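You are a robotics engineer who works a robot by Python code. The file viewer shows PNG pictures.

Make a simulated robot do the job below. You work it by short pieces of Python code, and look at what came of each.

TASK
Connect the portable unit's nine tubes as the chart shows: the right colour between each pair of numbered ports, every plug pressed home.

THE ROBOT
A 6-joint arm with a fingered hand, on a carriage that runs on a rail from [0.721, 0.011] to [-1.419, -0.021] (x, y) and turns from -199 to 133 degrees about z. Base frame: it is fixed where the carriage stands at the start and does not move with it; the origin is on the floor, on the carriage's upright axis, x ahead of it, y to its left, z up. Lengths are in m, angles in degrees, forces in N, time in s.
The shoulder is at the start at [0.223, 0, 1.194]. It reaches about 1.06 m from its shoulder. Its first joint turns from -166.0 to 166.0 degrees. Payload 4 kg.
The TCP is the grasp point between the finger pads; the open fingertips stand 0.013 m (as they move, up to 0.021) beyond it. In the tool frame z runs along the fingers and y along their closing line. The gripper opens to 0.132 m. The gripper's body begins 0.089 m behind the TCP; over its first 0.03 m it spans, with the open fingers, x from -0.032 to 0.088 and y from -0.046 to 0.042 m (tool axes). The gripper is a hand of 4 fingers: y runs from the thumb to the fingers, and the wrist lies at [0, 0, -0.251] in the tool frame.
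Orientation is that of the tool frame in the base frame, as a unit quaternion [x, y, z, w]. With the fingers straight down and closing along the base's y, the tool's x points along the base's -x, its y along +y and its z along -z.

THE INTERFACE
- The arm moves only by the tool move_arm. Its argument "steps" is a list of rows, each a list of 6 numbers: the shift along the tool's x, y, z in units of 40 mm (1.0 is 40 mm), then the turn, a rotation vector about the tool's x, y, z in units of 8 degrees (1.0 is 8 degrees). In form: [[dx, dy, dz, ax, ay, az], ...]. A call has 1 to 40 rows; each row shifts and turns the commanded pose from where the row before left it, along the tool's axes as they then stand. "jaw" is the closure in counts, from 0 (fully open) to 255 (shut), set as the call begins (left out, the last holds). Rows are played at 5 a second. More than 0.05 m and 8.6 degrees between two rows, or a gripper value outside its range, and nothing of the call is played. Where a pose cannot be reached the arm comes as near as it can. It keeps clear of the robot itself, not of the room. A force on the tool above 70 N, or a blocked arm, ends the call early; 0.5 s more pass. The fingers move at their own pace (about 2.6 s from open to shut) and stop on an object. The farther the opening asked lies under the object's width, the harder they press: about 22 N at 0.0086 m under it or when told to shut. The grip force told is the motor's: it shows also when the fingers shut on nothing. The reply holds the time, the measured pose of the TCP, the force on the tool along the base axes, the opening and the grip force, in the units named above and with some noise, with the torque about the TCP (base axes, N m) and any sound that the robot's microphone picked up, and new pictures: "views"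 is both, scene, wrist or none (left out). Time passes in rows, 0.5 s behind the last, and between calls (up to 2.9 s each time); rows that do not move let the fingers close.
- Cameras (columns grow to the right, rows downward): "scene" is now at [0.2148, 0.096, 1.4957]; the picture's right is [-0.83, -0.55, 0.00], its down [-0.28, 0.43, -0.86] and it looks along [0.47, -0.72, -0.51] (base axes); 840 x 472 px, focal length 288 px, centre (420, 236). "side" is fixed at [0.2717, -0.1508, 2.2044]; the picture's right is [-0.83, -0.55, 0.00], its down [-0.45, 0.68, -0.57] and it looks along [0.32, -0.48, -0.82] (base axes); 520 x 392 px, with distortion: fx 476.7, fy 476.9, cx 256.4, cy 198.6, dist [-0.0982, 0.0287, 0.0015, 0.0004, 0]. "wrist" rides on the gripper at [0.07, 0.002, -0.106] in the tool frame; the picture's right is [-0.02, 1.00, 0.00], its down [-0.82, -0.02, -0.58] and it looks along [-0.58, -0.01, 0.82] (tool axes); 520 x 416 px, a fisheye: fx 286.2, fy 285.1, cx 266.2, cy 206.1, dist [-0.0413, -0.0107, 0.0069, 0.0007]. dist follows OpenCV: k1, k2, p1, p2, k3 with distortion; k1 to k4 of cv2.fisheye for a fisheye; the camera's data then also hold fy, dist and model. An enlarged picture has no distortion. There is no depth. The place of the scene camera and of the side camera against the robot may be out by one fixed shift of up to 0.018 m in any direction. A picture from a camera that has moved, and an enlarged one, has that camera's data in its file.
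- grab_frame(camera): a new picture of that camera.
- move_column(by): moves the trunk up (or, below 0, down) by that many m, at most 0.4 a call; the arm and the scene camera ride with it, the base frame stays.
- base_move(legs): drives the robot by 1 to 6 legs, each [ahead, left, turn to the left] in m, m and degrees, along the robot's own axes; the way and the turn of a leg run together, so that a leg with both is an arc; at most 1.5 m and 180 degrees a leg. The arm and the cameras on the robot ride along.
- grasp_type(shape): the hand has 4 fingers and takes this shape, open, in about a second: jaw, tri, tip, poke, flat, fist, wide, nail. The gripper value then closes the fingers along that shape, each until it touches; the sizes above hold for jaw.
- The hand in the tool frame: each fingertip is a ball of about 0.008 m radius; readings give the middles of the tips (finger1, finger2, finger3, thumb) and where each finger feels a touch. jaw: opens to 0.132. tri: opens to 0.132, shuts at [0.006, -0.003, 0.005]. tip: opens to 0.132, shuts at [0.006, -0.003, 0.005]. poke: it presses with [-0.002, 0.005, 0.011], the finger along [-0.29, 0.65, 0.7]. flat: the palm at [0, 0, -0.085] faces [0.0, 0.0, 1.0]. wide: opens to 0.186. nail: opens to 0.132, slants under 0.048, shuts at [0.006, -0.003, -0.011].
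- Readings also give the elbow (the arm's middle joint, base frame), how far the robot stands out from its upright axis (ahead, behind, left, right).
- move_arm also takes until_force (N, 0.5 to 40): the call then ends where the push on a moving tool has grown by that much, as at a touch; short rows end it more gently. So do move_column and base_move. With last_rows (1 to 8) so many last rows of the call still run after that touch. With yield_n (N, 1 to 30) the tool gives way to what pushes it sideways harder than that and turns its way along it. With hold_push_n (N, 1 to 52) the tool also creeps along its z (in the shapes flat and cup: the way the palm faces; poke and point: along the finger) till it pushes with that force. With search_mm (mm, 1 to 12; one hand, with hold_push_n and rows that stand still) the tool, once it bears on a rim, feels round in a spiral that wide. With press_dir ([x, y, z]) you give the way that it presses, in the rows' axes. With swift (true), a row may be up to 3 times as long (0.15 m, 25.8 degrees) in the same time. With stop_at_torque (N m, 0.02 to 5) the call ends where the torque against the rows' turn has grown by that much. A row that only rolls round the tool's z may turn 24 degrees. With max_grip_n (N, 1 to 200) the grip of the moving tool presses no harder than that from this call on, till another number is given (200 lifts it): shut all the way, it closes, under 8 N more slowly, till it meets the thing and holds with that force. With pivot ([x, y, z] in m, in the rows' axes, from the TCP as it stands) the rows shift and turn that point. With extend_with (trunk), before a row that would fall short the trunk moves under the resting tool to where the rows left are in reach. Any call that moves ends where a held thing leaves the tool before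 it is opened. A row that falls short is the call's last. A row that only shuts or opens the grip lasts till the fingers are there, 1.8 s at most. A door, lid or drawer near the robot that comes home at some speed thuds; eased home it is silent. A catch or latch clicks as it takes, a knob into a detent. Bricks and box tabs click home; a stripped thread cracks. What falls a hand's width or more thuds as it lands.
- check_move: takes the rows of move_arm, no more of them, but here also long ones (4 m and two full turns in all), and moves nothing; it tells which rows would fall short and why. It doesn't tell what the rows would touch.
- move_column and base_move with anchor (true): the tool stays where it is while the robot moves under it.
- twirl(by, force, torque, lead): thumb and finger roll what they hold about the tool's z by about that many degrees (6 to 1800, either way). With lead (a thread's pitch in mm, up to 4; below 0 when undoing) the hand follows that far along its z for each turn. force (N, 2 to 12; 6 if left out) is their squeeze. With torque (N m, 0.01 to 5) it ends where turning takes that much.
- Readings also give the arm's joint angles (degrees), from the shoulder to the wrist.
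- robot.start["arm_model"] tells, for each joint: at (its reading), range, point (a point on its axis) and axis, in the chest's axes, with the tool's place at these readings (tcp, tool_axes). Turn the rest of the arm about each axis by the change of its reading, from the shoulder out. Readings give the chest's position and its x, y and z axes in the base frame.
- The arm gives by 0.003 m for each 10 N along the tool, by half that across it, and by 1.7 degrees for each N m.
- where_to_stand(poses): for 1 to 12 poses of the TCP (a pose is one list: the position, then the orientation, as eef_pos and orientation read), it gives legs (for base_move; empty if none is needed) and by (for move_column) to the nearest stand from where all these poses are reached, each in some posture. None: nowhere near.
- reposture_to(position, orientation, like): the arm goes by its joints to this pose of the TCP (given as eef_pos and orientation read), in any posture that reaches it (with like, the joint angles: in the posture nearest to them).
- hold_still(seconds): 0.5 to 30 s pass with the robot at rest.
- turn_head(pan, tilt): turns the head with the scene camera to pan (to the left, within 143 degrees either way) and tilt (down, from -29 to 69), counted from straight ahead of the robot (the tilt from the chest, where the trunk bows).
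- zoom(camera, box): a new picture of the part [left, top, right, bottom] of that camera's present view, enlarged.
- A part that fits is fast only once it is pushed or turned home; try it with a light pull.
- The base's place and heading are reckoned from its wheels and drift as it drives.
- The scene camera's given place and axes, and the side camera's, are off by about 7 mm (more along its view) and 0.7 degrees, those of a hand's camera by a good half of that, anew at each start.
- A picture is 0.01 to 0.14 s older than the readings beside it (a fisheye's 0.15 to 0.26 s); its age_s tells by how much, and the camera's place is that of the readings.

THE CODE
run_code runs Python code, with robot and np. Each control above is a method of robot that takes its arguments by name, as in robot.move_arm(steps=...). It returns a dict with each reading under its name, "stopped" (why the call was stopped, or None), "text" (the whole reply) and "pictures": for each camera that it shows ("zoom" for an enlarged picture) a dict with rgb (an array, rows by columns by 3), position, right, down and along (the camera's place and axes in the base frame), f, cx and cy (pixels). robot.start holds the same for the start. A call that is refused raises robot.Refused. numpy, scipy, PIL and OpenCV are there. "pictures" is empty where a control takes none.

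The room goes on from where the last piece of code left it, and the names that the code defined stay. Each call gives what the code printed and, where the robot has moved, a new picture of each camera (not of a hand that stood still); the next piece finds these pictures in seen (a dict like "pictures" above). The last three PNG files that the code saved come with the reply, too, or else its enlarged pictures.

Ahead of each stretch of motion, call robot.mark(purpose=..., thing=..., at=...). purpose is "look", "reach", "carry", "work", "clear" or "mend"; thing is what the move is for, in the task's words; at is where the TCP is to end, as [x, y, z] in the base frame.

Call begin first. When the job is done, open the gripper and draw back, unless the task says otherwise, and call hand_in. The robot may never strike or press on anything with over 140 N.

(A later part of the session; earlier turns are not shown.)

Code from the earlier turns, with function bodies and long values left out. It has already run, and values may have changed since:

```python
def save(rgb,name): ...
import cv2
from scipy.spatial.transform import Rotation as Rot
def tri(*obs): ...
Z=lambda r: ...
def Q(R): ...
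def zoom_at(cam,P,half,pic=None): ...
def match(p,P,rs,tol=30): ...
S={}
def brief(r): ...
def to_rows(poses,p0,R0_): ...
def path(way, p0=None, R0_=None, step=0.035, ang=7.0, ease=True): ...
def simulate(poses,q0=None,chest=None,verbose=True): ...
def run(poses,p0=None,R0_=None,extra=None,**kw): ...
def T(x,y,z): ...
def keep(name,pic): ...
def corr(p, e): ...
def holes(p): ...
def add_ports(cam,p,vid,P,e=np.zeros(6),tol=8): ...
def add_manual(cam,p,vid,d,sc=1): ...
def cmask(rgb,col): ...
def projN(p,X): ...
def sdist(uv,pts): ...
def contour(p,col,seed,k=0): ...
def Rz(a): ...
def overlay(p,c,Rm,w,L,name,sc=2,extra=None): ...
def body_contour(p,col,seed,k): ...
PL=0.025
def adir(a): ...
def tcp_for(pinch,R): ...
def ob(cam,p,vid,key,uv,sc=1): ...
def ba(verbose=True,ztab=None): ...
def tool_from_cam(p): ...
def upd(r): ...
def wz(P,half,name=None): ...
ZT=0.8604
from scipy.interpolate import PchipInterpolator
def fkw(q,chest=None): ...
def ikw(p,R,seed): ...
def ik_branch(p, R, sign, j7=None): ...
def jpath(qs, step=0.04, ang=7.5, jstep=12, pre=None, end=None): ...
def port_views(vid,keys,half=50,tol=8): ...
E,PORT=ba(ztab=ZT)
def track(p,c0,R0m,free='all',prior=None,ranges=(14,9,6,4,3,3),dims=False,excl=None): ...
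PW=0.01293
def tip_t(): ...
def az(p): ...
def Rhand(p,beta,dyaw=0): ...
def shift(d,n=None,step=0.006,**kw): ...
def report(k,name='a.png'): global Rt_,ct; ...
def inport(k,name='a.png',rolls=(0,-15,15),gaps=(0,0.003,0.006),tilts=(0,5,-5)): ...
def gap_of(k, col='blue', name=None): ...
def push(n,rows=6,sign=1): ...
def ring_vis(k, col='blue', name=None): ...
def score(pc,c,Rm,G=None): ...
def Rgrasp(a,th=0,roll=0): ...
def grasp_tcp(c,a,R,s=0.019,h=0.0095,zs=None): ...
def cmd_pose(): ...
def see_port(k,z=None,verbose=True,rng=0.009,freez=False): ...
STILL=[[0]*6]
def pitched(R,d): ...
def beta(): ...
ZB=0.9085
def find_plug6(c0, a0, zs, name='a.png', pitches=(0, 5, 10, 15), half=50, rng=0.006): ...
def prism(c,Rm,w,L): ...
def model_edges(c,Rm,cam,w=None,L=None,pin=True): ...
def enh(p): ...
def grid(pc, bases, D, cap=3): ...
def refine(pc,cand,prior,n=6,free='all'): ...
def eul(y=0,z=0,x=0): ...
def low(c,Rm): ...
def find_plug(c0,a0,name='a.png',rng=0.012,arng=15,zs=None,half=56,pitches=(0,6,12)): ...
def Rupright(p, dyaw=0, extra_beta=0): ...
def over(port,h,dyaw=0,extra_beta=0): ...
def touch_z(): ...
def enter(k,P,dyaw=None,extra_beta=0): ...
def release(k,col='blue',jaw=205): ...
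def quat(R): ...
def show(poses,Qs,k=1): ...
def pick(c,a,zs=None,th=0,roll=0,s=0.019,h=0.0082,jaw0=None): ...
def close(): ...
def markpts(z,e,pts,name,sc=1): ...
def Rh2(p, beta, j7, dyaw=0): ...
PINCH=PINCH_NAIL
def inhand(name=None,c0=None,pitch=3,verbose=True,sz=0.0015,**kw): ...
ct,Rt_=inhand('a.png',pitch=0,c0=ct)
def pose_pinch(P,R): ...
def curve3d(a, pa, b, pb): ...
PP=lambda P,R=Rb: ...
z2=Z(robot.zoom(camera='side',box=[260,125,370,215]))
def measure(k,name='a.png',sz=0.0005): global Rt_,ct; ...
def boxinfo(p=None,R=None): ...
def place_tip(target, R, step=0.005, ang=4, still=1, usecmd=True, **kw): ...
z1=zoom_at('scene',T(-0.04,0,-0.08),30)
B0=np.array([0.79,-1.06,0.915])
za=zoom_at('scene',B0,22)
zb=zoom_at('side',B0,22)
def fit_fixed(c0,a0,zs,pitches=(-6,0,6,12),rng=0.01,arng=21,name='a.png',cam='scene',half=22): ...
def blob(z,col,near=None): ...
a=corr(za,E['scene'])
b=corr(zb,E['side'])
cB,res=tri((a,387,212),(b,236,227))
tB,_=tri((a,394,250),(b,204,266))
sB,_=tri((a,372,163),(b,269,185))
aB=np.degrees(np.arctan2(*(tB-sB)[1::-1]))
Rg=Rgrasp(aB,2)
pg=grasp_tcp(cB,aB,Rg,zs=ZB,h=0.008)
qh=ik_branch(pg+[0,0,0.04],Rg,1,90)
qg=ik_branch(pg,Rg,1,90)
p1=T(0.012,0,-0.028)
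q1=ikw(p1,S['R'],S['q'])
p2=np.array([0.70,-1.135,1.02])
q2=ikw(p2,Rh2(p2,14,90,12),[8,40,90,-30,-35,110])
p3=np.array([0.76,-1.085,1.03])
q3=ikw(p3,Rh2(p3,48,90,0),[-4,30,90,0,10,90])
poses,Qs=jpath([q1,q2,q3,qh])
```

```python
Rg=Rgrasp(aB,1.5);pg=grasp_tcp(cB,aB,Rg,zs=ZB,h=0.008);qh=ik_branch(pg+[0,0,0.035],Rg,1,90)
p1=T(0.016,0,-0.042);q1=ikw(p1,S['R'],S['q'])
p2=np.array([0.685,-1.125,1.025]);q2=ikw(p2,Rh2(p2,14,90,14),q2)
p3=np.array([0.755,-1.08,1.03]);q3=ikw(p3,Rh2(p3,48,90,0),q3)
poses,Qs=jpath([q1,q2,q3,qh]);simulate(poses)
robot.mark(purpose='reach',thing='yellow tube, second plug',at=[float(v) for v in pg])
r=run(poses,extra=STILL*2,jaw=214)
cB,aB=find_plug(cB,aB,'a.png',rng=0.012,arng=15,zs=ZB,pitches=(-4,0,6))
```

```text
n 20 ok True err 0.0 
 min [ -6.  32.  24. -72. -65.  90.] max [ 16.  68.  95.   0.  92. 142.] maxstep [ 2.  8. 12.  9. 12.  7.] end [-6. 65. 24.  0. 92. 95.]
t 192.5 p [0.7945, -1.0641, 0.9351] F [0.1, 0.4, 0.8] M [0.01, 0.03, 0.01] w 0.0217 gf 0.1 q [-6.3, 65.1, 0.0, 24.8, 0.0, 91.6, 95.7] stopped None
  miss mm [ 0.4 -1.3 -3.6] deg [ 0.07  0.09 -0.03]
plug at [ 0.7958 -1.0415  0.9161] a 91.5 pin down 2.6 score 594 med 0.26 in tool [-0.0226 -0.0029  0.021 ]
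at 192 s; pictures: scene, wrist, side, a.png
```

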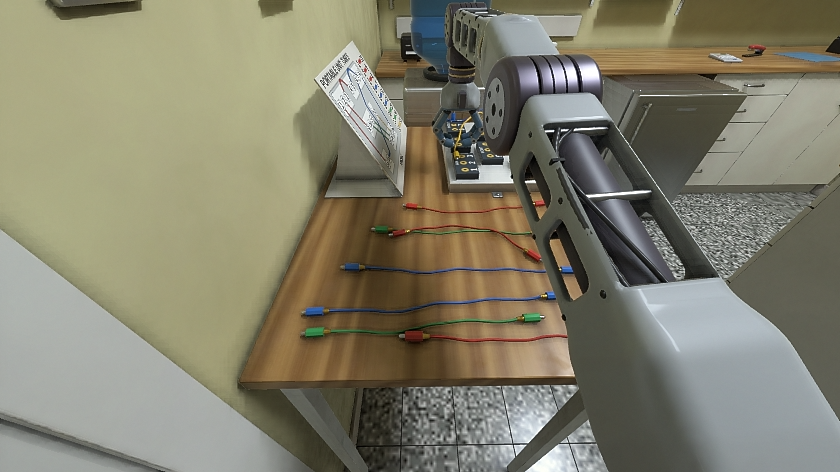

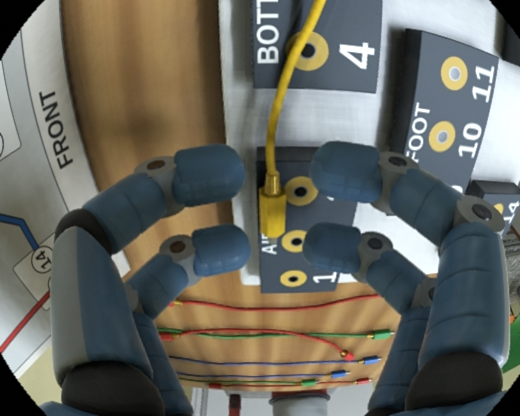

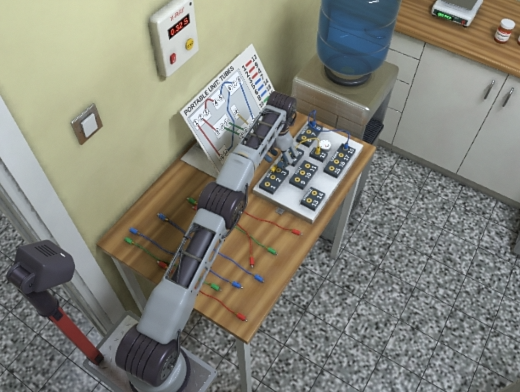

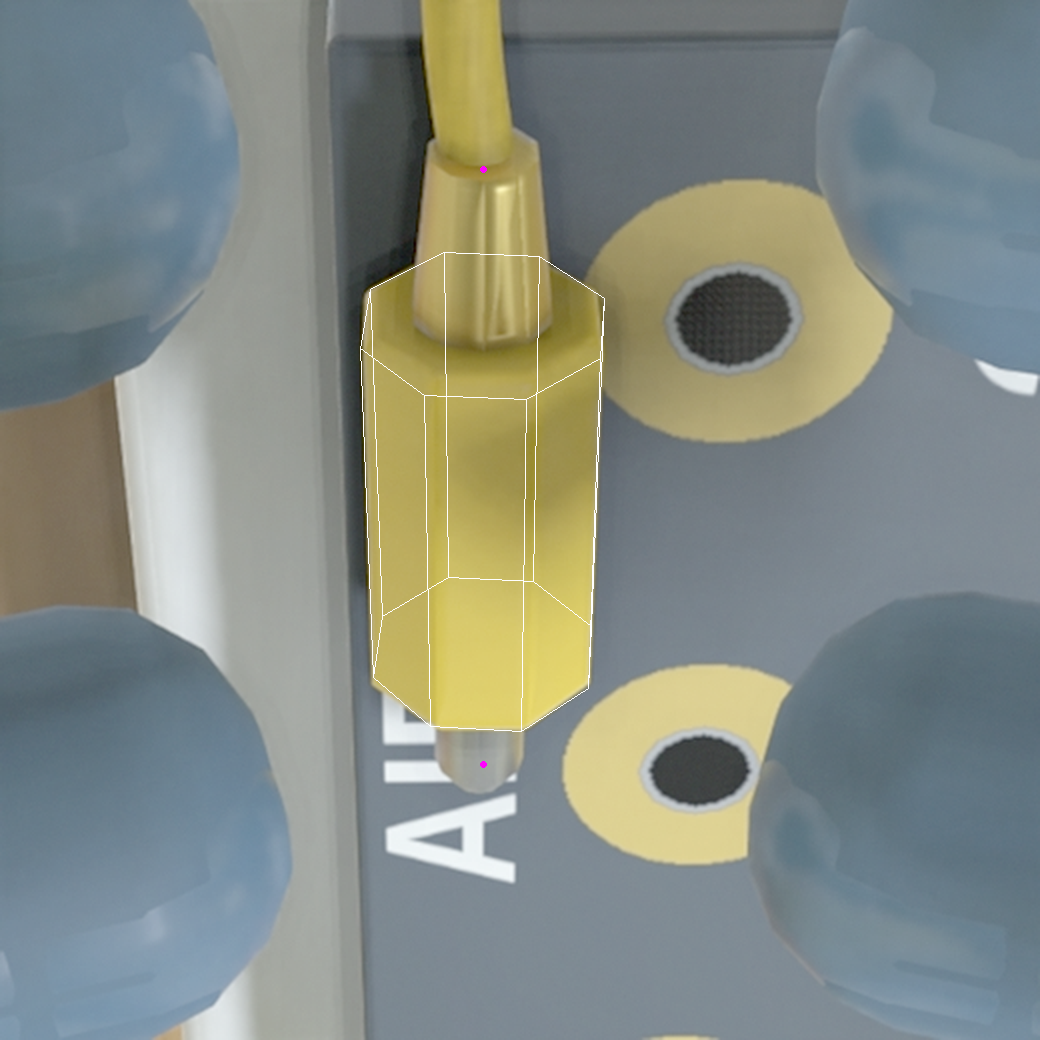

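```python
def pick(c,a,zs=None,th=0,roll=0,s=0.019,h=0.0085,jaw0=None):
    R=Rgrasp(a,th,roll);p=grasp_tcp(c,a,R,s=s,h=h,zs=zs)
    ps=path([(p+[0,0,0.008],R)],step=0.016,ang=5,ease=False)+[(p+[0,0,0.003],R),(p,R)]
    d=cmd_pose()-S['p'];p0=S['p']+d if np.linalg.norm(d)>0.002 else None
    if p0 is not None:print('from commanded pose',(d*1000).round(1))
    kw={} if jaw0 is None else dict(jaw=jaw0)
    r=run(ps,p0=p0,extra=STILL*1,**kw);print('pinch height',round(T(*PINCH)[2]-(ZT if zs is None else zs),4),'plug in tool',(S['R'].T@(np.array(c)-S['p'])).round(4),r.get('touch'));return r
r=pick(cB,aB,zs=ZB,th=2,h=0.0085)
```

```text
t 193.6 p [0.7959, -1.0646, 0.9065] F [0.2, 0.1, -0.3] M [-0.01, 0.01, -0.04] w 0.0217 gf 0.0 q [-6.4, 64.6, 0.0, 30.4, 0.0, 86.6, 95.7] stopped None
  miss mm [-1.2  1.4  2.6] deg [-0.44  0.2  -0.09]
pinch height 0.0109 plug in tool [-0.0229 -0.0026 -0.0075] None
at 194 s; pictures: scene, wrist, side
```

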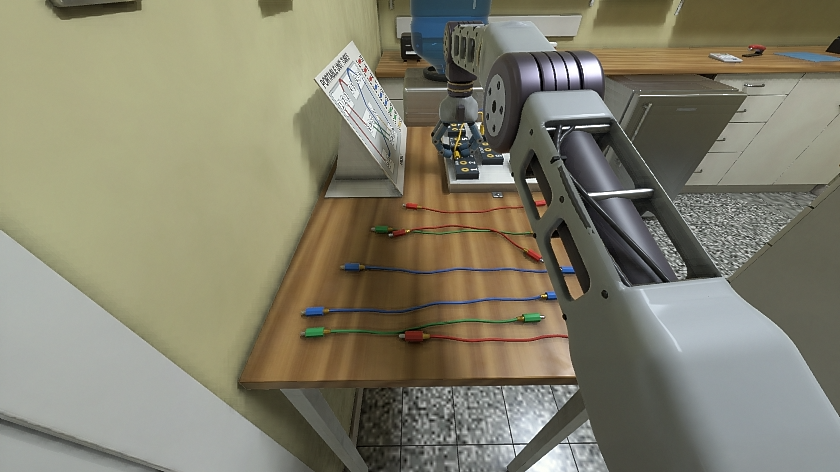

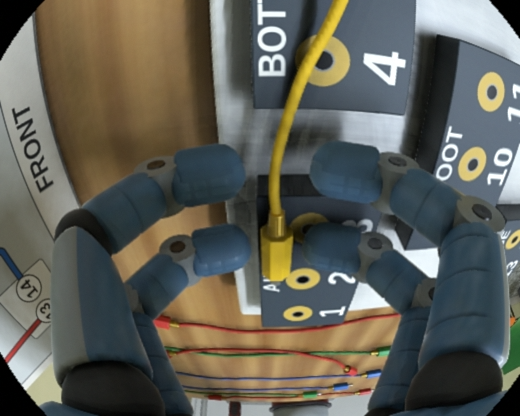

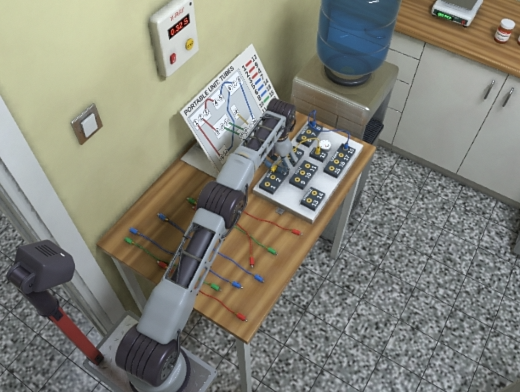

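```python
def grip(zs,n=3,rows=3,pitch=2):
    global ct,Rt_
    r=upd(robot.move_arm(steps=STILL*rows,hold_push_n=n));brief(r);h=T(*PINCH)[2]-zs;print('pinch height',round(h,4),r.get('touch'))
    if h>0.0098:print('too high, not shut');return
    r=upd(robot.move_arm(steps=STILL*5,jaw=255,max_grip_n=5,hold_push_n=n));brief(r);print('pinch height',round(T(*PINCH)[2]-zs,4),r['fingertips'],r.get('touch'))
    ct,Rt_=inhand('a.png',pitch=pitch);print('touch z',touch_z())
grip(ZB,n=2.5,rows=4,pitch=4)
```

```text
t 194.5 p [0.7952, -1.0646, 0.9044] F [-0.8, -0.7, 3.3] M [0.07, 0.07, 0.03] w 0.0215 gf 0.0 q [-6.4, 64.6, 0.0, 30.6, 0.0, 86.3, 95.7] stopped None
pinch height 0.007 [None, [-0.0189, 0.0171, -0.0021], None, None]
t 196.5 p [0.7958, -1.0637, 0.9037] F [0.9, -0.8, 1.7] M [0.02, 0.05, -0.03] w 0.0025 gf 4.7 q [-6.4, 64.5, 0.0, 30.9, 0.0, 86.1, 95.7] stopped None
pinch height 0.0078 [[0.0182, 0.0057, -0.0102], [-0.0181, 0.0124, -0.0124], [-0.0176, -0.0127, -0.0102], [0.0196, -0.0082, -0.0107]] [None, [-0.0176, 0.008, -0.0089], [-0.0191, -0.0076, -0.0083], None]
in hand: centre [-0.0243 -0.0026 -0.0117] pitch -4.1 side 0.6 roll 3.6 tip [-0.0468 -0.0024 -0.0133] score 658 med 0.26
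touch z -0.006169999999999999
at 197 s; pictures: scene, wrist, side, a.png
```

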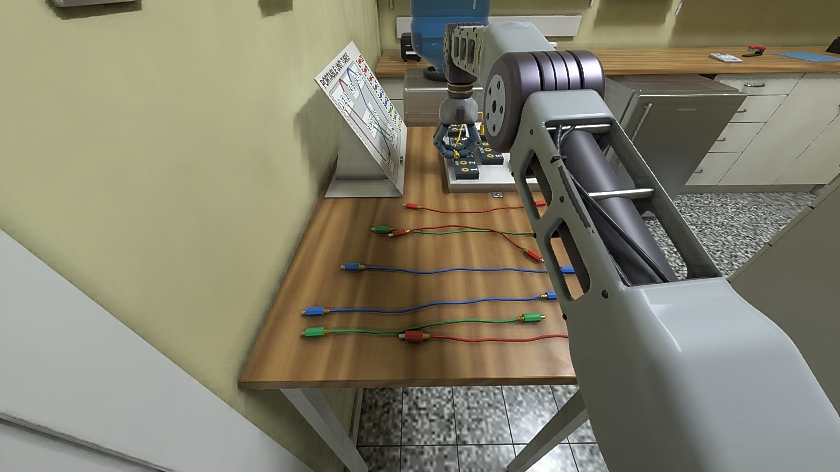

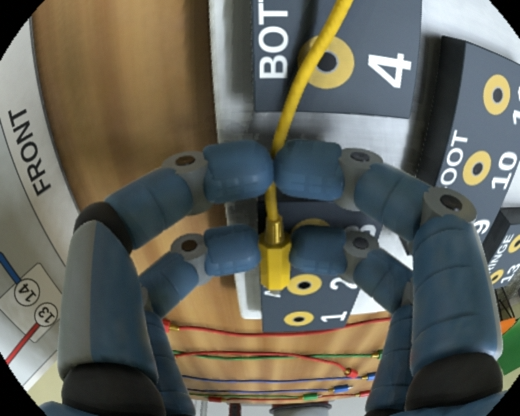

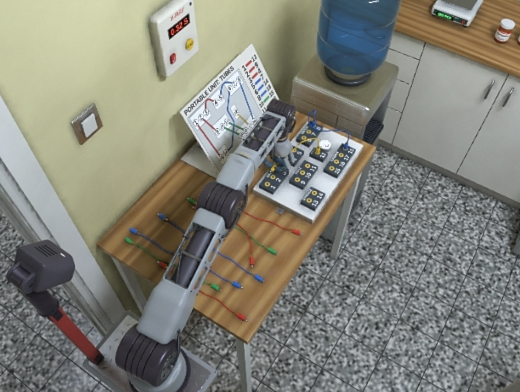

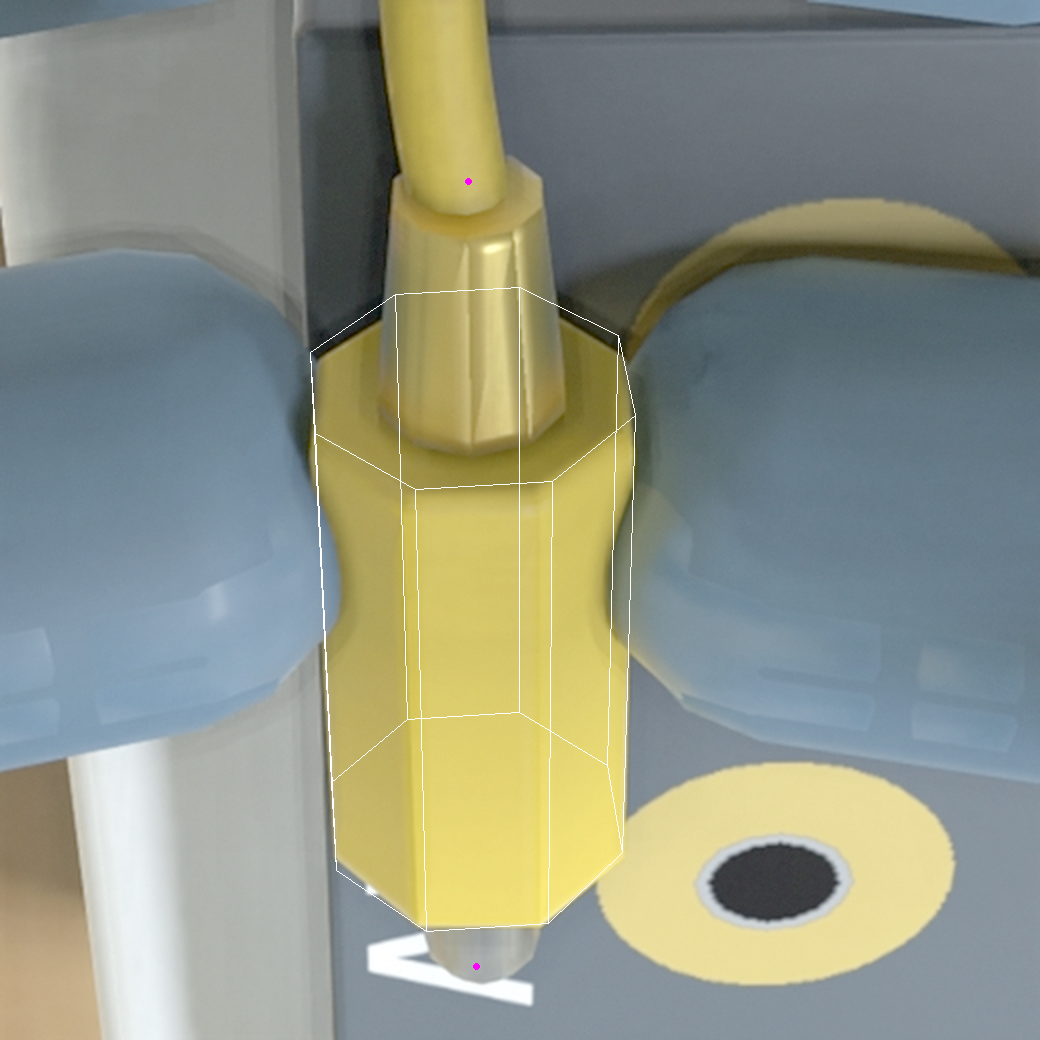

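```python
Pc=T(*ct)
za=zoom_at('scene',Pc,20);zb=zoom_at('side',Pc,20)
overlay(corr(za,E['scene']),Pc,S['R']@Rt_,PW,PL,'a.png',sc=1);save(zb['rgb'],'b.png')
for z0 in (-0.0085,-0.0097,-0.011):
    c0=ct+np.array([-0.72,0,0.72])/0.72*(z0-ct[2])
    _=inhand('c.png' if z0==-0.0097 else None,c0=c0,pitch=0,sz=0.0001)
```

```text
in hand: centre [-0.028  -0.0024 -0.0086] pitch -6.8 side 0.1 roll 10.2 tip [-0.0504 -0.0024 -0.0113] score 642 med 0.48
in hand: centre [-0.0267 -0.0025 -0.0097] pitch -5.2 side 1.2 roll -2.9 tip [-0.0491 -0.002  -0.0118] score 647 med 0.27
in hand: centre [-0.0253 -0.0025 -0.011 ] pitch -3.0 side 1.1 roll -1.7 tip [-0.0478 -0.0021 -0.0122] score 652 med 0.37
at 197 s; pictures: a.png, b.png, c.png
```

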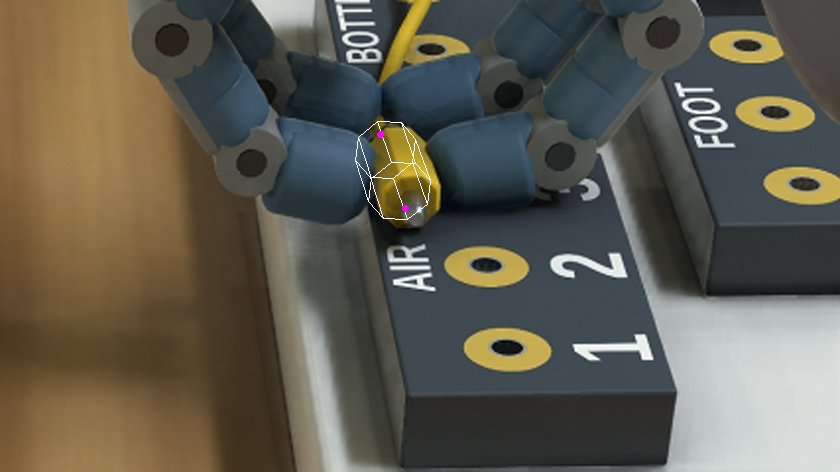

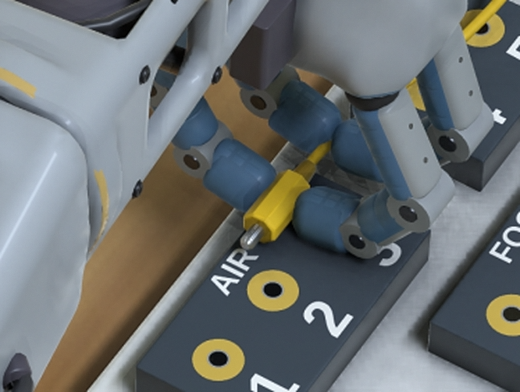

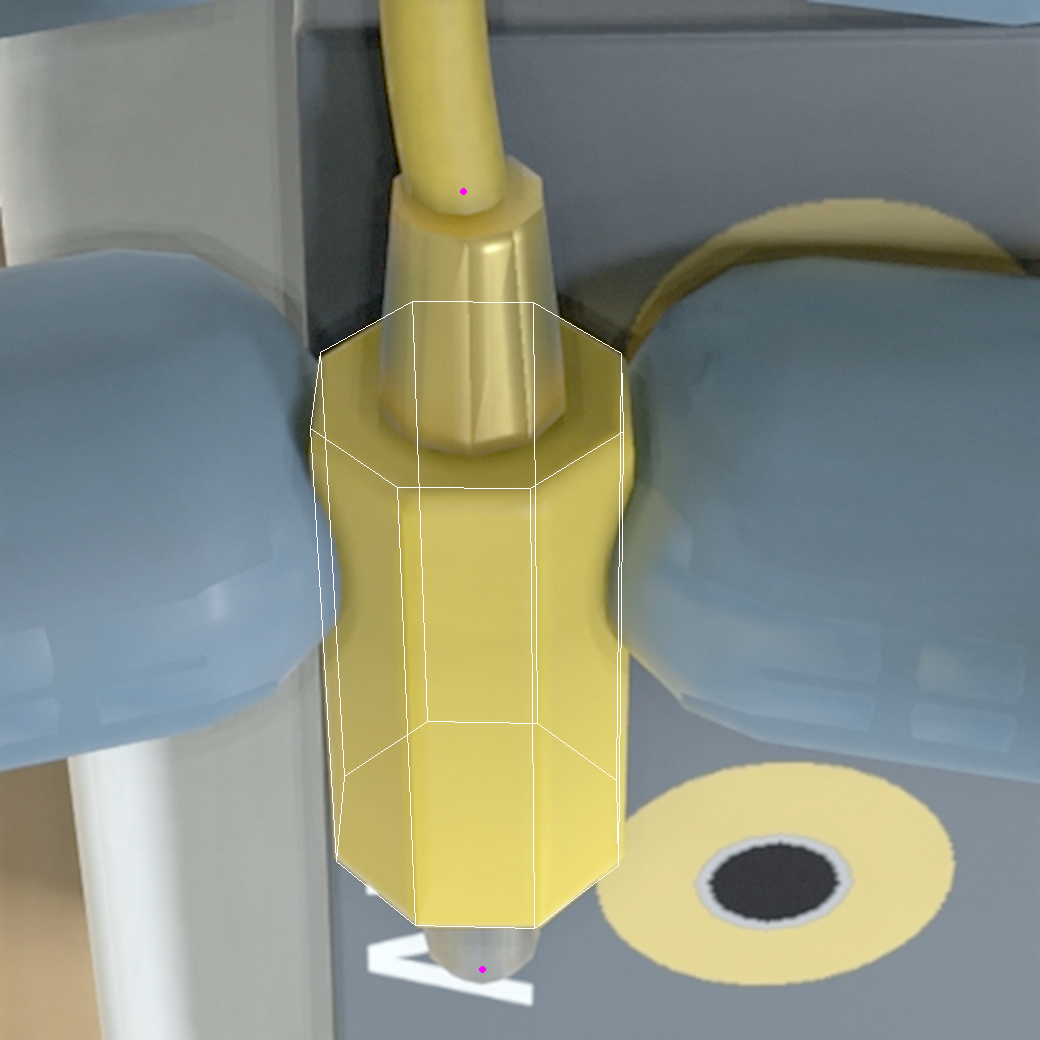

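```python
ct,Rt_=inhand(None,c0=np.array([-0.0245,-0.0025,-0.0115]),pitch=-3,sz=0.0005)
RI=Rupright(PORT[17],44,2.0);pI=PORT[17]+[0,0,0.012]-RI@tip_t();print('beta',np.degrees(np.arcsin(-RI[2,2])))
def wp(P,R,seed):return ikw(pose_pinch(P,R),R,seed)
P0=T(*PINCH)
q1=wp(P0+[-0.002,0,0.022],pitched(S['R'],-2),S['q'])
P2=np.array([0.765,-1.08,0.995]);q2=wp(P2,Rh2(P2,52,90),[-4,35,80,0,25,90])
P3=np.array([0.70,-1.115,1.02]);q3=wp(P3,Rh2(P3,16,90,2),[0,35,95,-3,-25,92])
P4=np.array([0.648,-1.175,1.005]);q4=wp(P4,Rh2(P4,2,90,32),[15,55,70,-60,-55,130])
q5=ikw(pI+[0,0,0.022],RI,q4);print(q5,ikw(pI,RI,q5))
poses,Qs=jpath([q1,q2,q3,q4,q5],step=0.03,ang=7);show(poses,Qs);simulate(poses)
```

```text
in hand: centre [-0.0244 -0.0026 -0.0117] pitch -3.4 side 0.7 roll 3.6 tip [-0.0469 -0.0024 -0.013 ] score 676 med 0.31
beta -1.3656461360155023
[ 17.3109  73.3134  38.7125 -74.6221 -59.7947 154.0789] [ 17.311   75.1775  38.1722 -73.8855 -60.1539 152.6071]
[ 0.795 -1.065  0.914] b 89 [-6. 64. 31. -0. 86. 96.]
[ 0.793 -1.067  0.934] b 89 [-6. 61. 33. -0. 84. 96.]
[ 0.79  -1.074  0.962] b 83 [-6. 56. 40. -0. 77. 95.]
[ 0.787 -1.082  0.98 ] b 77 [-6. 50. 49. -0. 67. 93.]
[ 0.782 -1.088  0.992] b 70 [-5. 46. 57.  0. 57. 92.]
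[ 0.777 -1.093  0.999] b 63 [-5. 42. 66.  0. 46. 91.]
[ 0.77  -1.097  1.001] b 56 [-4. 39. 73.  0. 34. 90.]
[ 0.761 -1.106  0.994] b 49 [-4. 38. 79.  0. 23. 90.]
[ 0.749 -1.113  0.989] b 42 [-3. 37. 84. -0. 11. 90.]
[ 0.737 -1.117  0.989] b 35 [-2. 37. 89. -2. -0. 91.]
[ 0.723 -1.121  0.997] b 29 [ -1.  36.  93.  -3. -10.  92.]
[ 0.71  -1.125  1.014] b 22 [  0.  36.  95.  -5. -19.  94.]
[ 0.697 -1.132  1.039] b 15 [  2.  36.  95.  -7. -27.  95.]
[ 0.682 -1.144  1.06 ] b 9 [  4.  37.  94. -14. -33. 100.]
[ 0.67  -1.158  1.068] b 4 [  7.  40.  90. -25. -39. 107.]
[ 0.662 -1.169  1.063] b 2 [ 10.  44.  86. -37. -44. 115.]
[ 0.656 -1.178  1.046] b 2 [ 13.  48.  81. -48. -48. 124.]
[ 0.652 -1.186  1.023] b 2 [ 15.  53.  74. -59. -53. 133.]
[ 0.647 -1.207  1.007] b 1 [ 16.  60.  62. -66. -56. 142.]
[ 0.641 -1.226  0.999] b -0 [ 17.  67.  51. -71. -58. 148.]
[ 0.638 -1.237  0.993] b -1 [ 17.  71.  42. -74. -59. 152.]
[ 0.637 -1.24   0.99 ] b -1 [ 17.  73.  39. -75. -60. 154.]
n 22 ok True err 0.0001 
 min [ -6.  36.  30. -75. -60.  84.] max [ 17.  73.  95.   6.  87. 154.] maxstep [ 3.  7. 12. 12. 12.  9.] end [ 17.  73.  39. -75. -60. 154.]
at 197 s; pictures: 590_zoom.png
```

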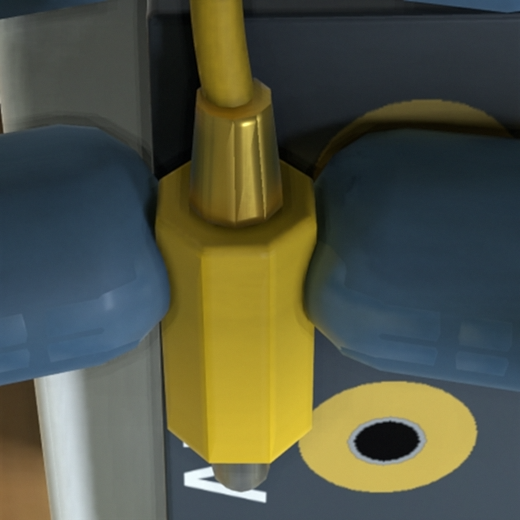

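```python
def params(p,R):
    # (beta, roll as j7, dyaw) of a hand orientation; near vertical, dyaw is 0 and the rest is a residual
    z=R[:,2];a0=az(p)-180;f=adir(a0)
    if z[2]<-0.93:
        b=np.degrees(np.arctan2(-z[2],z@f));dy=0
    else:
        b=np.degrees(np.arcsin(-z[2]));dy=(np.degrees(np.arctan2(z[1],z[0]))-a0+180)%360-180
    Rr=Rh2(p,b,90,dy).T@R;j=90+np.degrees(np.arctan2(Rr[1,0],Rr[0,0]))
    return b,j,dy
def Rh2(p,beta,j7,dyaw=0):return Rhand(p,beta,dyaw)@Rot.from_euler('z',j7-90,degrees=True).as_matrix()
def cpath(way,step=0.035,ang=7.0,jstep=12,start=None,verbose=True,q0=None):
    # way: (p,R) or (p,beta,j7,dyaw); smooth in these numbers, so that the wrist stays in the arm's plane while dyaw is 0
    W=[];res=[]
    for w in [start or (S['p'],S['R'])]+list(way):
        if len(w)==2:
            b,j,dy=params(*w);res.append(Rot.from_matrix(Rh2(w[0],b,j,dy).T@w[1]).as_rotvec())
        else:b,j,dy=w[1:];res.append(np.zeros(3))
        W.append(np.r_[w[0],b,j,dy])
    W=np.column_stack([np.array(W),np.array(res)]);D=np.diff(W,axis=0)
    t=np.r_[0,np.cumsum(np.maximum.reduce([np.linalg.norm(D[:,:3],axis=1)/step,np.linalg.norm(D[:,3:6],axis=1)/ang,np.full(len(D),0.05)]))]
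    cs=PchipInterpolator(t,W);f=lambda w:(w[:3],Rh2(w[:3],*w[3:6])@Rot.from_rotvec(w[6:]).as_matrix())
    s=np.linspace(0,t[-1],160);F=[f(w) for w in cs(s)];P=np.array([x[0] for x in F]);RR=Rot.from_matrix(np.array([x[1] for x in F]))
    ok,Q=simulate(F,q0=q0,verbose=False);Q=Q[1:]
    c=np.maximum.reduce([np.linalg.norm(np.diff(P,axis=0),axis=1)/step,np.degrees((RR[:-1].inv()*RR[1:]).magnitude())/ang,np.minimum(np.abs(np.diff(Q[:,[0,1,2,4]],axis=0)).max(1)/jstep,0.5)])
    c=np.r_[0,np.cumsum(c+1e-9)];n=max(1,int(np.ceil(c[-1])));w=np.r_[0.3,0.7,np.ones(max(n-2,0)),0.7,0.3] if n>=3 else np.ones(n)
    ss=np.clip(np.interp(np.cumsum(w)/w.sum()*c[-1],c,s),0,t[-1]);out=[f(w) for w in cs(ss)]
    ok,Qs=simulate(out,q0=q0,verbose=verbose);return out,Qs[1:]
print(params(S['p'],S['R']),params(pI,RI))
poses,Qs=cpath([(S['p']+[-0.002,0,0.022],pitched(S['R'],-2)),([0.765,-1.095,0.985],55,90,0),([0.70,-1.125,1.02],20,90,0),([0.652,-1.185,1.015],3,90,30),(pI+[0,0,0.022],RI)],step=0.03)
show(poses,Qs)
```

```text
(np.float64(91.55575479582997), np.float64(95.79558450844132), 0) (np.float64(-1.3656461360155023), np.float64(90.68522356481786), np.float64(43.62809394389802))
n 21 ok True err 0.0 
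 min [ -6.  34.  30. -75. -60.  90.] max [ 17.  73.  95.   0.  87. 154.] maxstep [ 3.  7. 12. 14. 11. 10.] end [ 17.  73.  39. -75. -60. 154.]
[ 0.795 -1.065  0.914] b 89 [-6. 64. 30. -0. 87. 96.]
[ 0.792 -1.065  0.933] b 88 [-6. 60. 36. -0. 82. 96.]
[ 0.787 -1.07   0.95 ] b 82 [-6. 53. 47. -0. 71. 94.]
[ 0.782 -1.076  0.962] b 75 [-5. 48. 56. -0. 61. 93.]
[ 0.777 -1.083  0.97 ] b 68 [-5. 44. 64. -0. 50. 91.]
[ 0.771 -1.089  0.978] b 61 [-4. 41. 70. -0. 40. 90.]
[ 0.764 -1.096  0.986] b 54 [-4. 38. 76.  0. 30. 90.]
[ 0.755 -1.101  0.994] b 47 [-3. 36. 82.  0. 19. 90.]
[ 0.743 -1.105  1.003] b 41 [-2. 35. 87.  0.  9. 90.]
[ 0.73 -1.11  1.01] b 34 [-1. 34. 91. -0. -1. 90.]
[ 0.716 -1.116  1.017] b 27 [ -0.  34.  94.  -0. -11.  90.]
[ 0.7   -1.125  1.02 ] b 20 [  1.  36.  95.  -0. -21.  90.]
[ 0.685 -1.137  1.02 ] b 14 [  3.  38.  95. -11. -30.  98.]
[ 0.675 -1.148  1.019] b 11 [  7.  41.  93. -25. -36. 108.]
[ 0.667 -1.159  1.018] b 8 [ 10.  44.  89. -38. -41. 117.]
[ 0.659 -1.171  1.017] b 5 [ 12.  48.  83. -48. -46. 125.]
[ 0.651 -1.188  1.015] b 3 [ 15.  54.  74. -58. -52. 132.]
[ 0.644 -1.209  1.006] b 1 [ 16.  60.  62. -65. -56. 140.]
[ 0.64  -1.227  0.996] b -1 [ 17.  67.  51. -70. -58. 147.]
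[ 0.638 -1.237  0.991] b -1 [ 17.  71.  42. -73. -59. 152.]
[ 0.637 -1.24   0.99 ] b -1 [ 17.  73.  39. -75. -60. 154.]
at 197 s; pictures: none, as the robot has not moved
```

```python
def carry(poses,pre=2,**kw):
    # firm the grip in the first still rows, then go; the rows start from the commanded pose
    d=cmd_pose()-S['p'];print('cmd-meas mm',(d*1000).round(1))
    rows=STILL*pre+to_rows(poses,S['p']+(d if np.linalg.norm(d)>0.0015 else 0),S['R'])+STILL*2
    for i in range(0,len(rows),40):
        r=upd(robot.move_arm(steps=rows[i:i+40],**kw))
        if r['stopped']:break
    brief(r);print('  miss mm',((S['p']-poses[-1][0])*1000).round(1),'touch',r.get('touch'),'heard',r.get('heard'));return r
def look():
    global z1,z2
    z1=Z(robot.zoom(camera='scene',box=[410,85,590,205]));save(z1['rgb'],'b.png')
    z2=Z(robot.zoom(camera='side',box=[250,115,385,220]));save(z2['rgb'],'c.png')
robot.mark(purpose='carry',thing='yellow tube, second plug to port 17',at=[float(v) for v in pI])
r=carry(poses,jaw=255,max_grip_n=18)
P=measure(17);look()
```

```text
cmd-meas mm [ 0.1  1.2 -2.4]
t 202.1 p [0.6382, -1.2419, 0.99] F [0.1, 0.8, -0.2] M [-0.04, 0.0, 0.01] w 0.0005 gf 17.6 q [17.3, 73.9, 0.0, 37.5, -75.2, -59.9, 155.2] stopped None
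  miss mm [ 0.6 -1.4  0.2] touch [None, [-0.0183, 0.0048, -0.0127], [-0.017, -0.0066, -0.0118], None] heard None
in hand: centre [-0.025  -0.0027 -0.0115] pitch -4.3 side 0.3 roll -3.6 tip [-0.0474 -0.0026 -0.0132] score 649 med 0.36
port 17 [ 0.6305 -1.2298  0.9085] off mm [-1.5 -0.8  0. ] ring d 18.25 n 377 by size [-2.2  0.1  2. ]
tip-port mm [ 2.3 -0.1 33.7] axis [-0.026  0.048 -0.999] beta -1.3
at 202 s; pictures: scene, wrist, side, a.png, b.png, c.png
```

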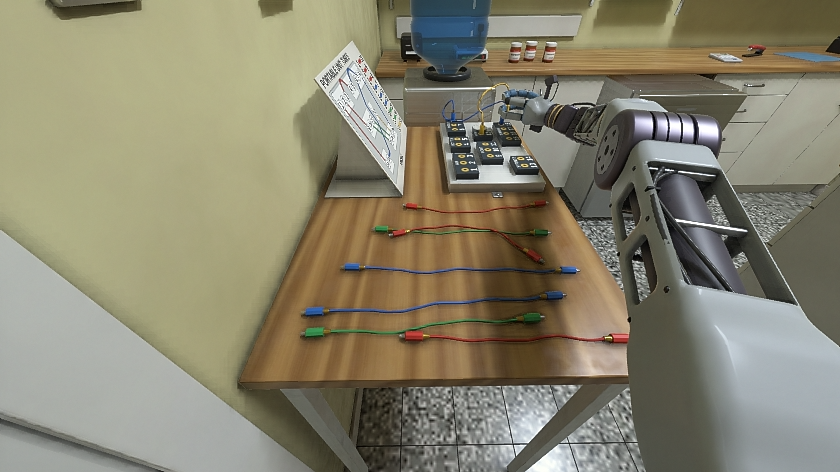

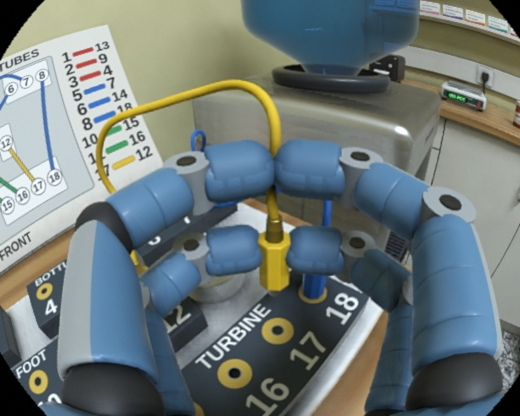

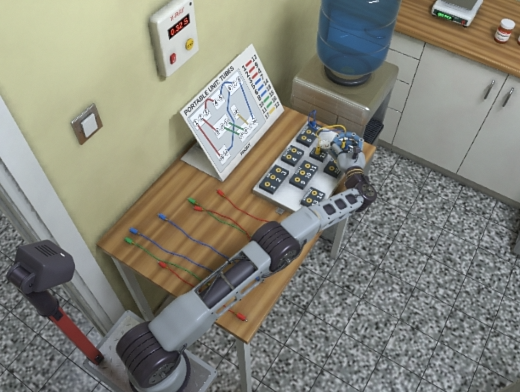

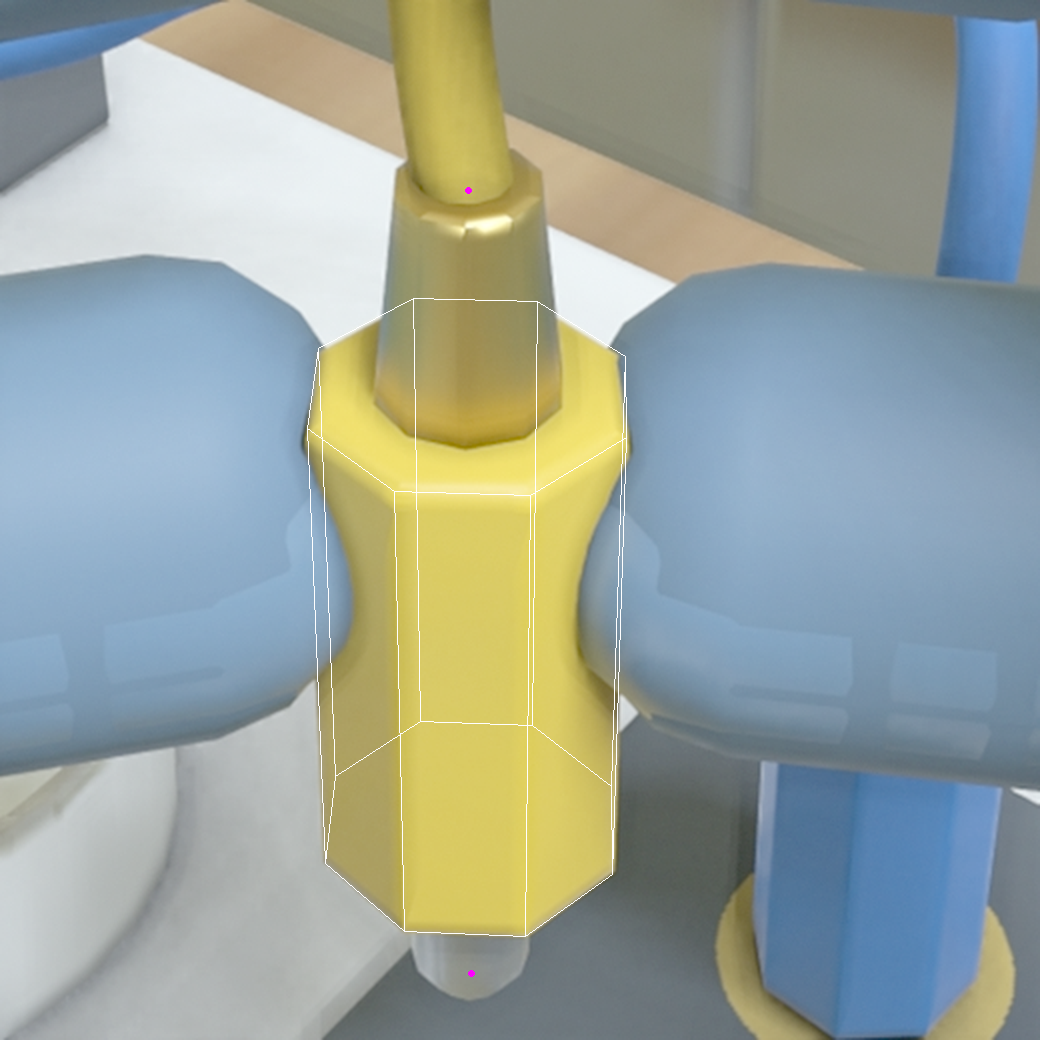

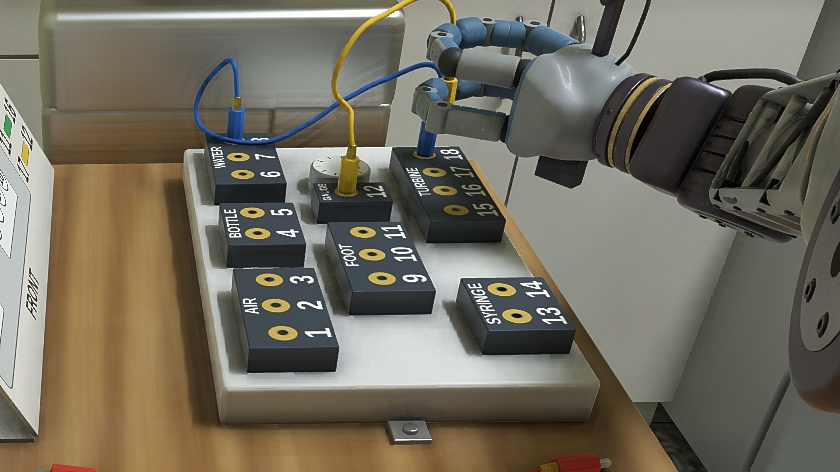

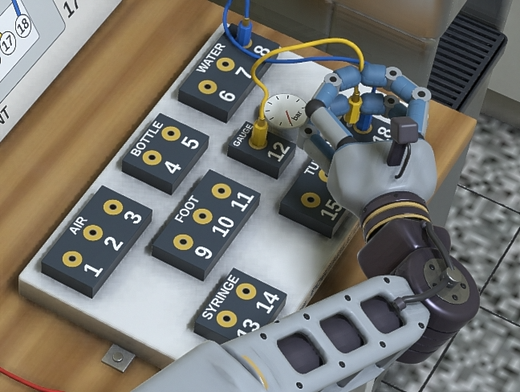

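```python
def Rtilt(extra=0,maxerr=0):
    # present orientation turned so that the plug is upright, then pitched nose down by extra
    ax=S['R']@Rt_[:,0];v=np.cross(ax,[0,0,-1.]);return pitched(Rot.from_rotvec(v).as_matrix()@S['R'],extra)
def check(k,name='a.png'):
    P=see_port(k);print('tip-port mm',((T(*tip_t())-P)*1000).round(1),'axis',(S['R']@Rt_[:,0]).round(3),'beta',beta().round(1))
    save(wz(P+[0,0,0.01],48)['rgb'],name);return P
r=place_tip(P+[0,0,0.0025],Rtilt(2.0),step=0.008,still=2)
P=check(17);boxinfo()
```

```text
t 203.3 p [0.6369, -1.239, 0.9577] F [-0.4, -0.3, -0.3] M [0.0, 0.02, 0.0] w 0.0005 gf 18.2 q [17.4, 76.7, 0.0, 37.0, -73.3, -61.0, 151.7] stopped None
  miss mm [ 0.9  0.2 -1.4] deg [ 0.24  0.23 -0.09]
port 17 [ 0.6305 -1.2283  0.9085] off mm [-1.5  0.7  0. ] ring d 17.85 n 354 by size [-1.1  0.1 -0.9]
tip-port mm [ 0.8 -1.1  1.2] axis [-0.026  0.031 -0.999] beta -2.0
box bottom corners [[0.5756, -1.1566, 0.901], [0.5556, -1.1329, 0.8999], [0.5649, -1.1656, 0.9009], [0.5449, -1.1419, 0.8998]]
at 203 s; pictures: scene, wrist, side, a.png
```

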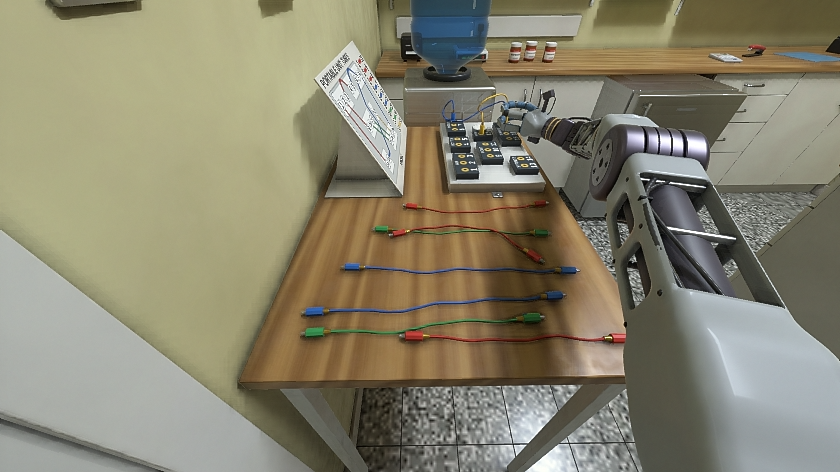

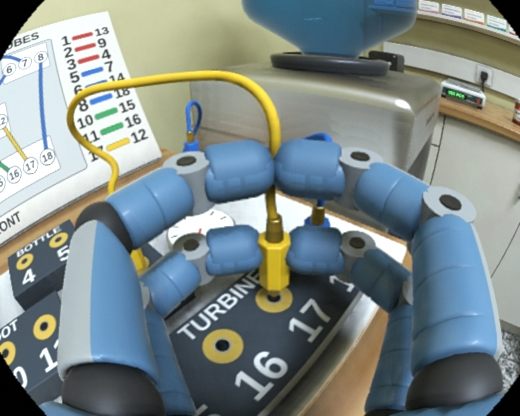

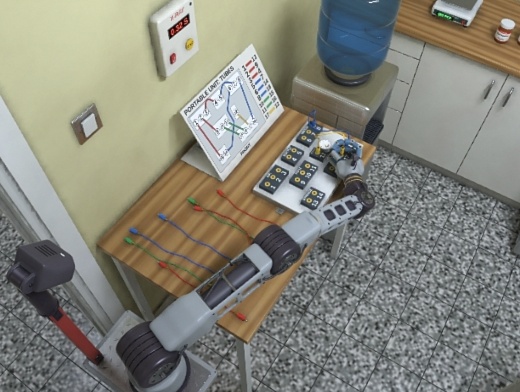

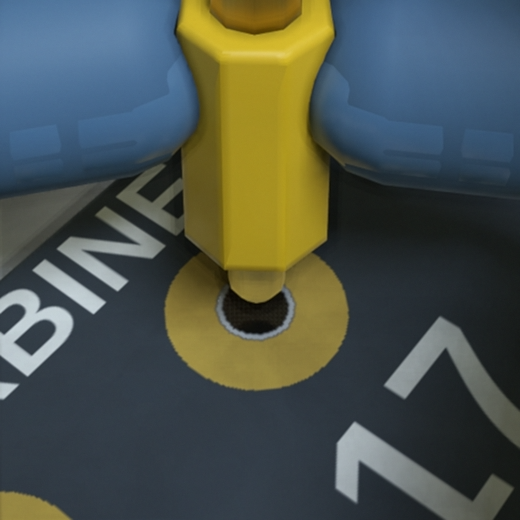

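```python
def push(n,rows=9,sign=1,d=None):
    first=[[0]*6] if d is None else [[float(v) for v in S['R'].T@np.array(d)/0.04]+[0,0,0]]
    r=upd(robot.move_arm(steps=first+[[0]*6]*(rows-1),hold_push_n=n,press_dir=[float(v) for v in S['R'].T@[0,0,-sign]]));brief(r);print('  mean',r.get('mean force'),'heard',r.get('heard'));return r
def press(k,P,col,n=16,rows=9,gain=0.8):
    robot.mark(purpose='work',thing='press the %s plug home in port %d'%(col,k),at=[float(v) for v in S['p']-[0,0,0.011]])
    d=(P-T(*tip_t()))*[1,1,0]*gain
    r=push(n,rows,d=d);print('tip-port mm',((T(*tip_t())-P)*1000).round(1),r.get('touch'))
    save(wz(P+[0,0,0.01],48)['rgb'],'b.png');return r
r=press(17,P,'yellow')
```

```text
t 205.3 p [0.6375, -1.2392, 0.9433] F [1.0, -1.0, 14.5] M [0.09, 0.04, -0.01] w 0.0005 gf 18.1 q [17.5, 78.3, 0.0, 36.0, -72.8, -61.4, 150.6] stopped None
  mean [0.26, -0.46, 9.57] heard snap
tip-port mm [ -0.4  -0.4 -12.3] [None, [-0.0179, 0.0062, -0.0126], [-0.017, -0.0066, -0.0113], None]
at 205 s; pictures: scene, wrist, side, b.png
```

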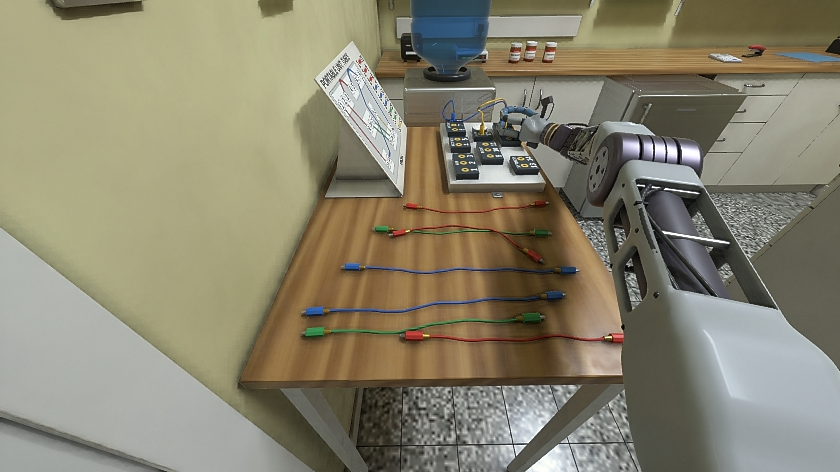

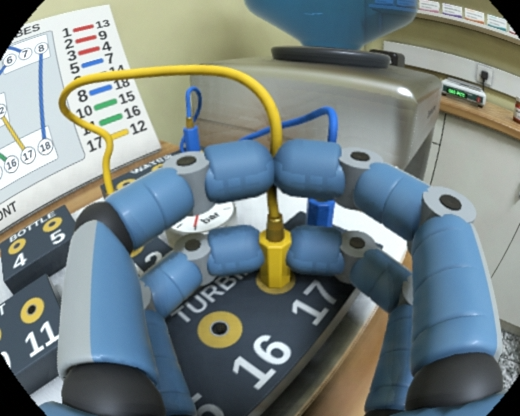

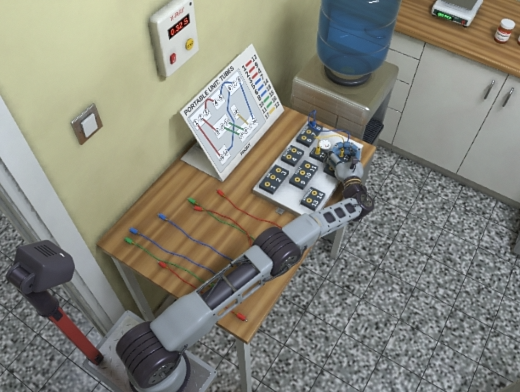

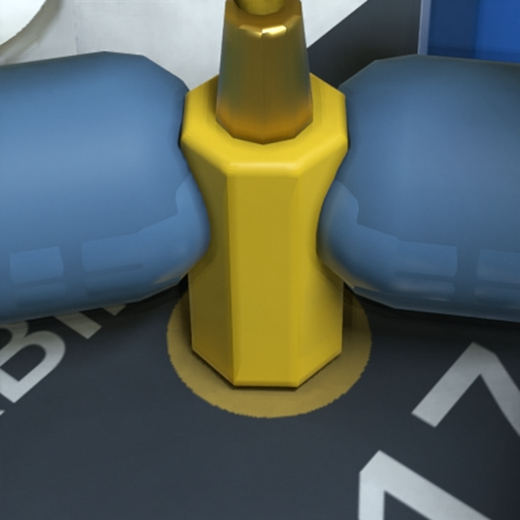

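```python
PORT[17]=np.array([0.631,-1.2287,ZB])
release(17,'yellow',jaw=214)
tB=Z(robot.zoom(camera='scene',box=[290,185,650,360]));save(tB['rgb'],'b.png')
```

```text
spring mm [-1.2 -0.9  8.9]
t 205.8 p [0.6353, -1.2398, 0.9448] F [2.2, 0.2, 5.3] M [0.05, -0.03, -0.03] w 0.0005 gf 18.7 q [17.5, 78.1, 0.0, 36.0, -72.8, -61.4, 150.6] stopped None
  moved mm [0.7 0.4 0.5] asked [-0.6 -0.5  7.4]
t 207.5 p [0.6351, -1.2398, 0.9448] F [-0.6, 0.1, -0.1] M [-0.01, 0.02, -0.01] w 0.0221 gf 0.1 q [17.5, 78.0, 0.0, 36.3, -72.7, -61.4, 150.5] stopped None
heard None
at 208 s; pictures: scene, wrist, side, a.png, b.png
```

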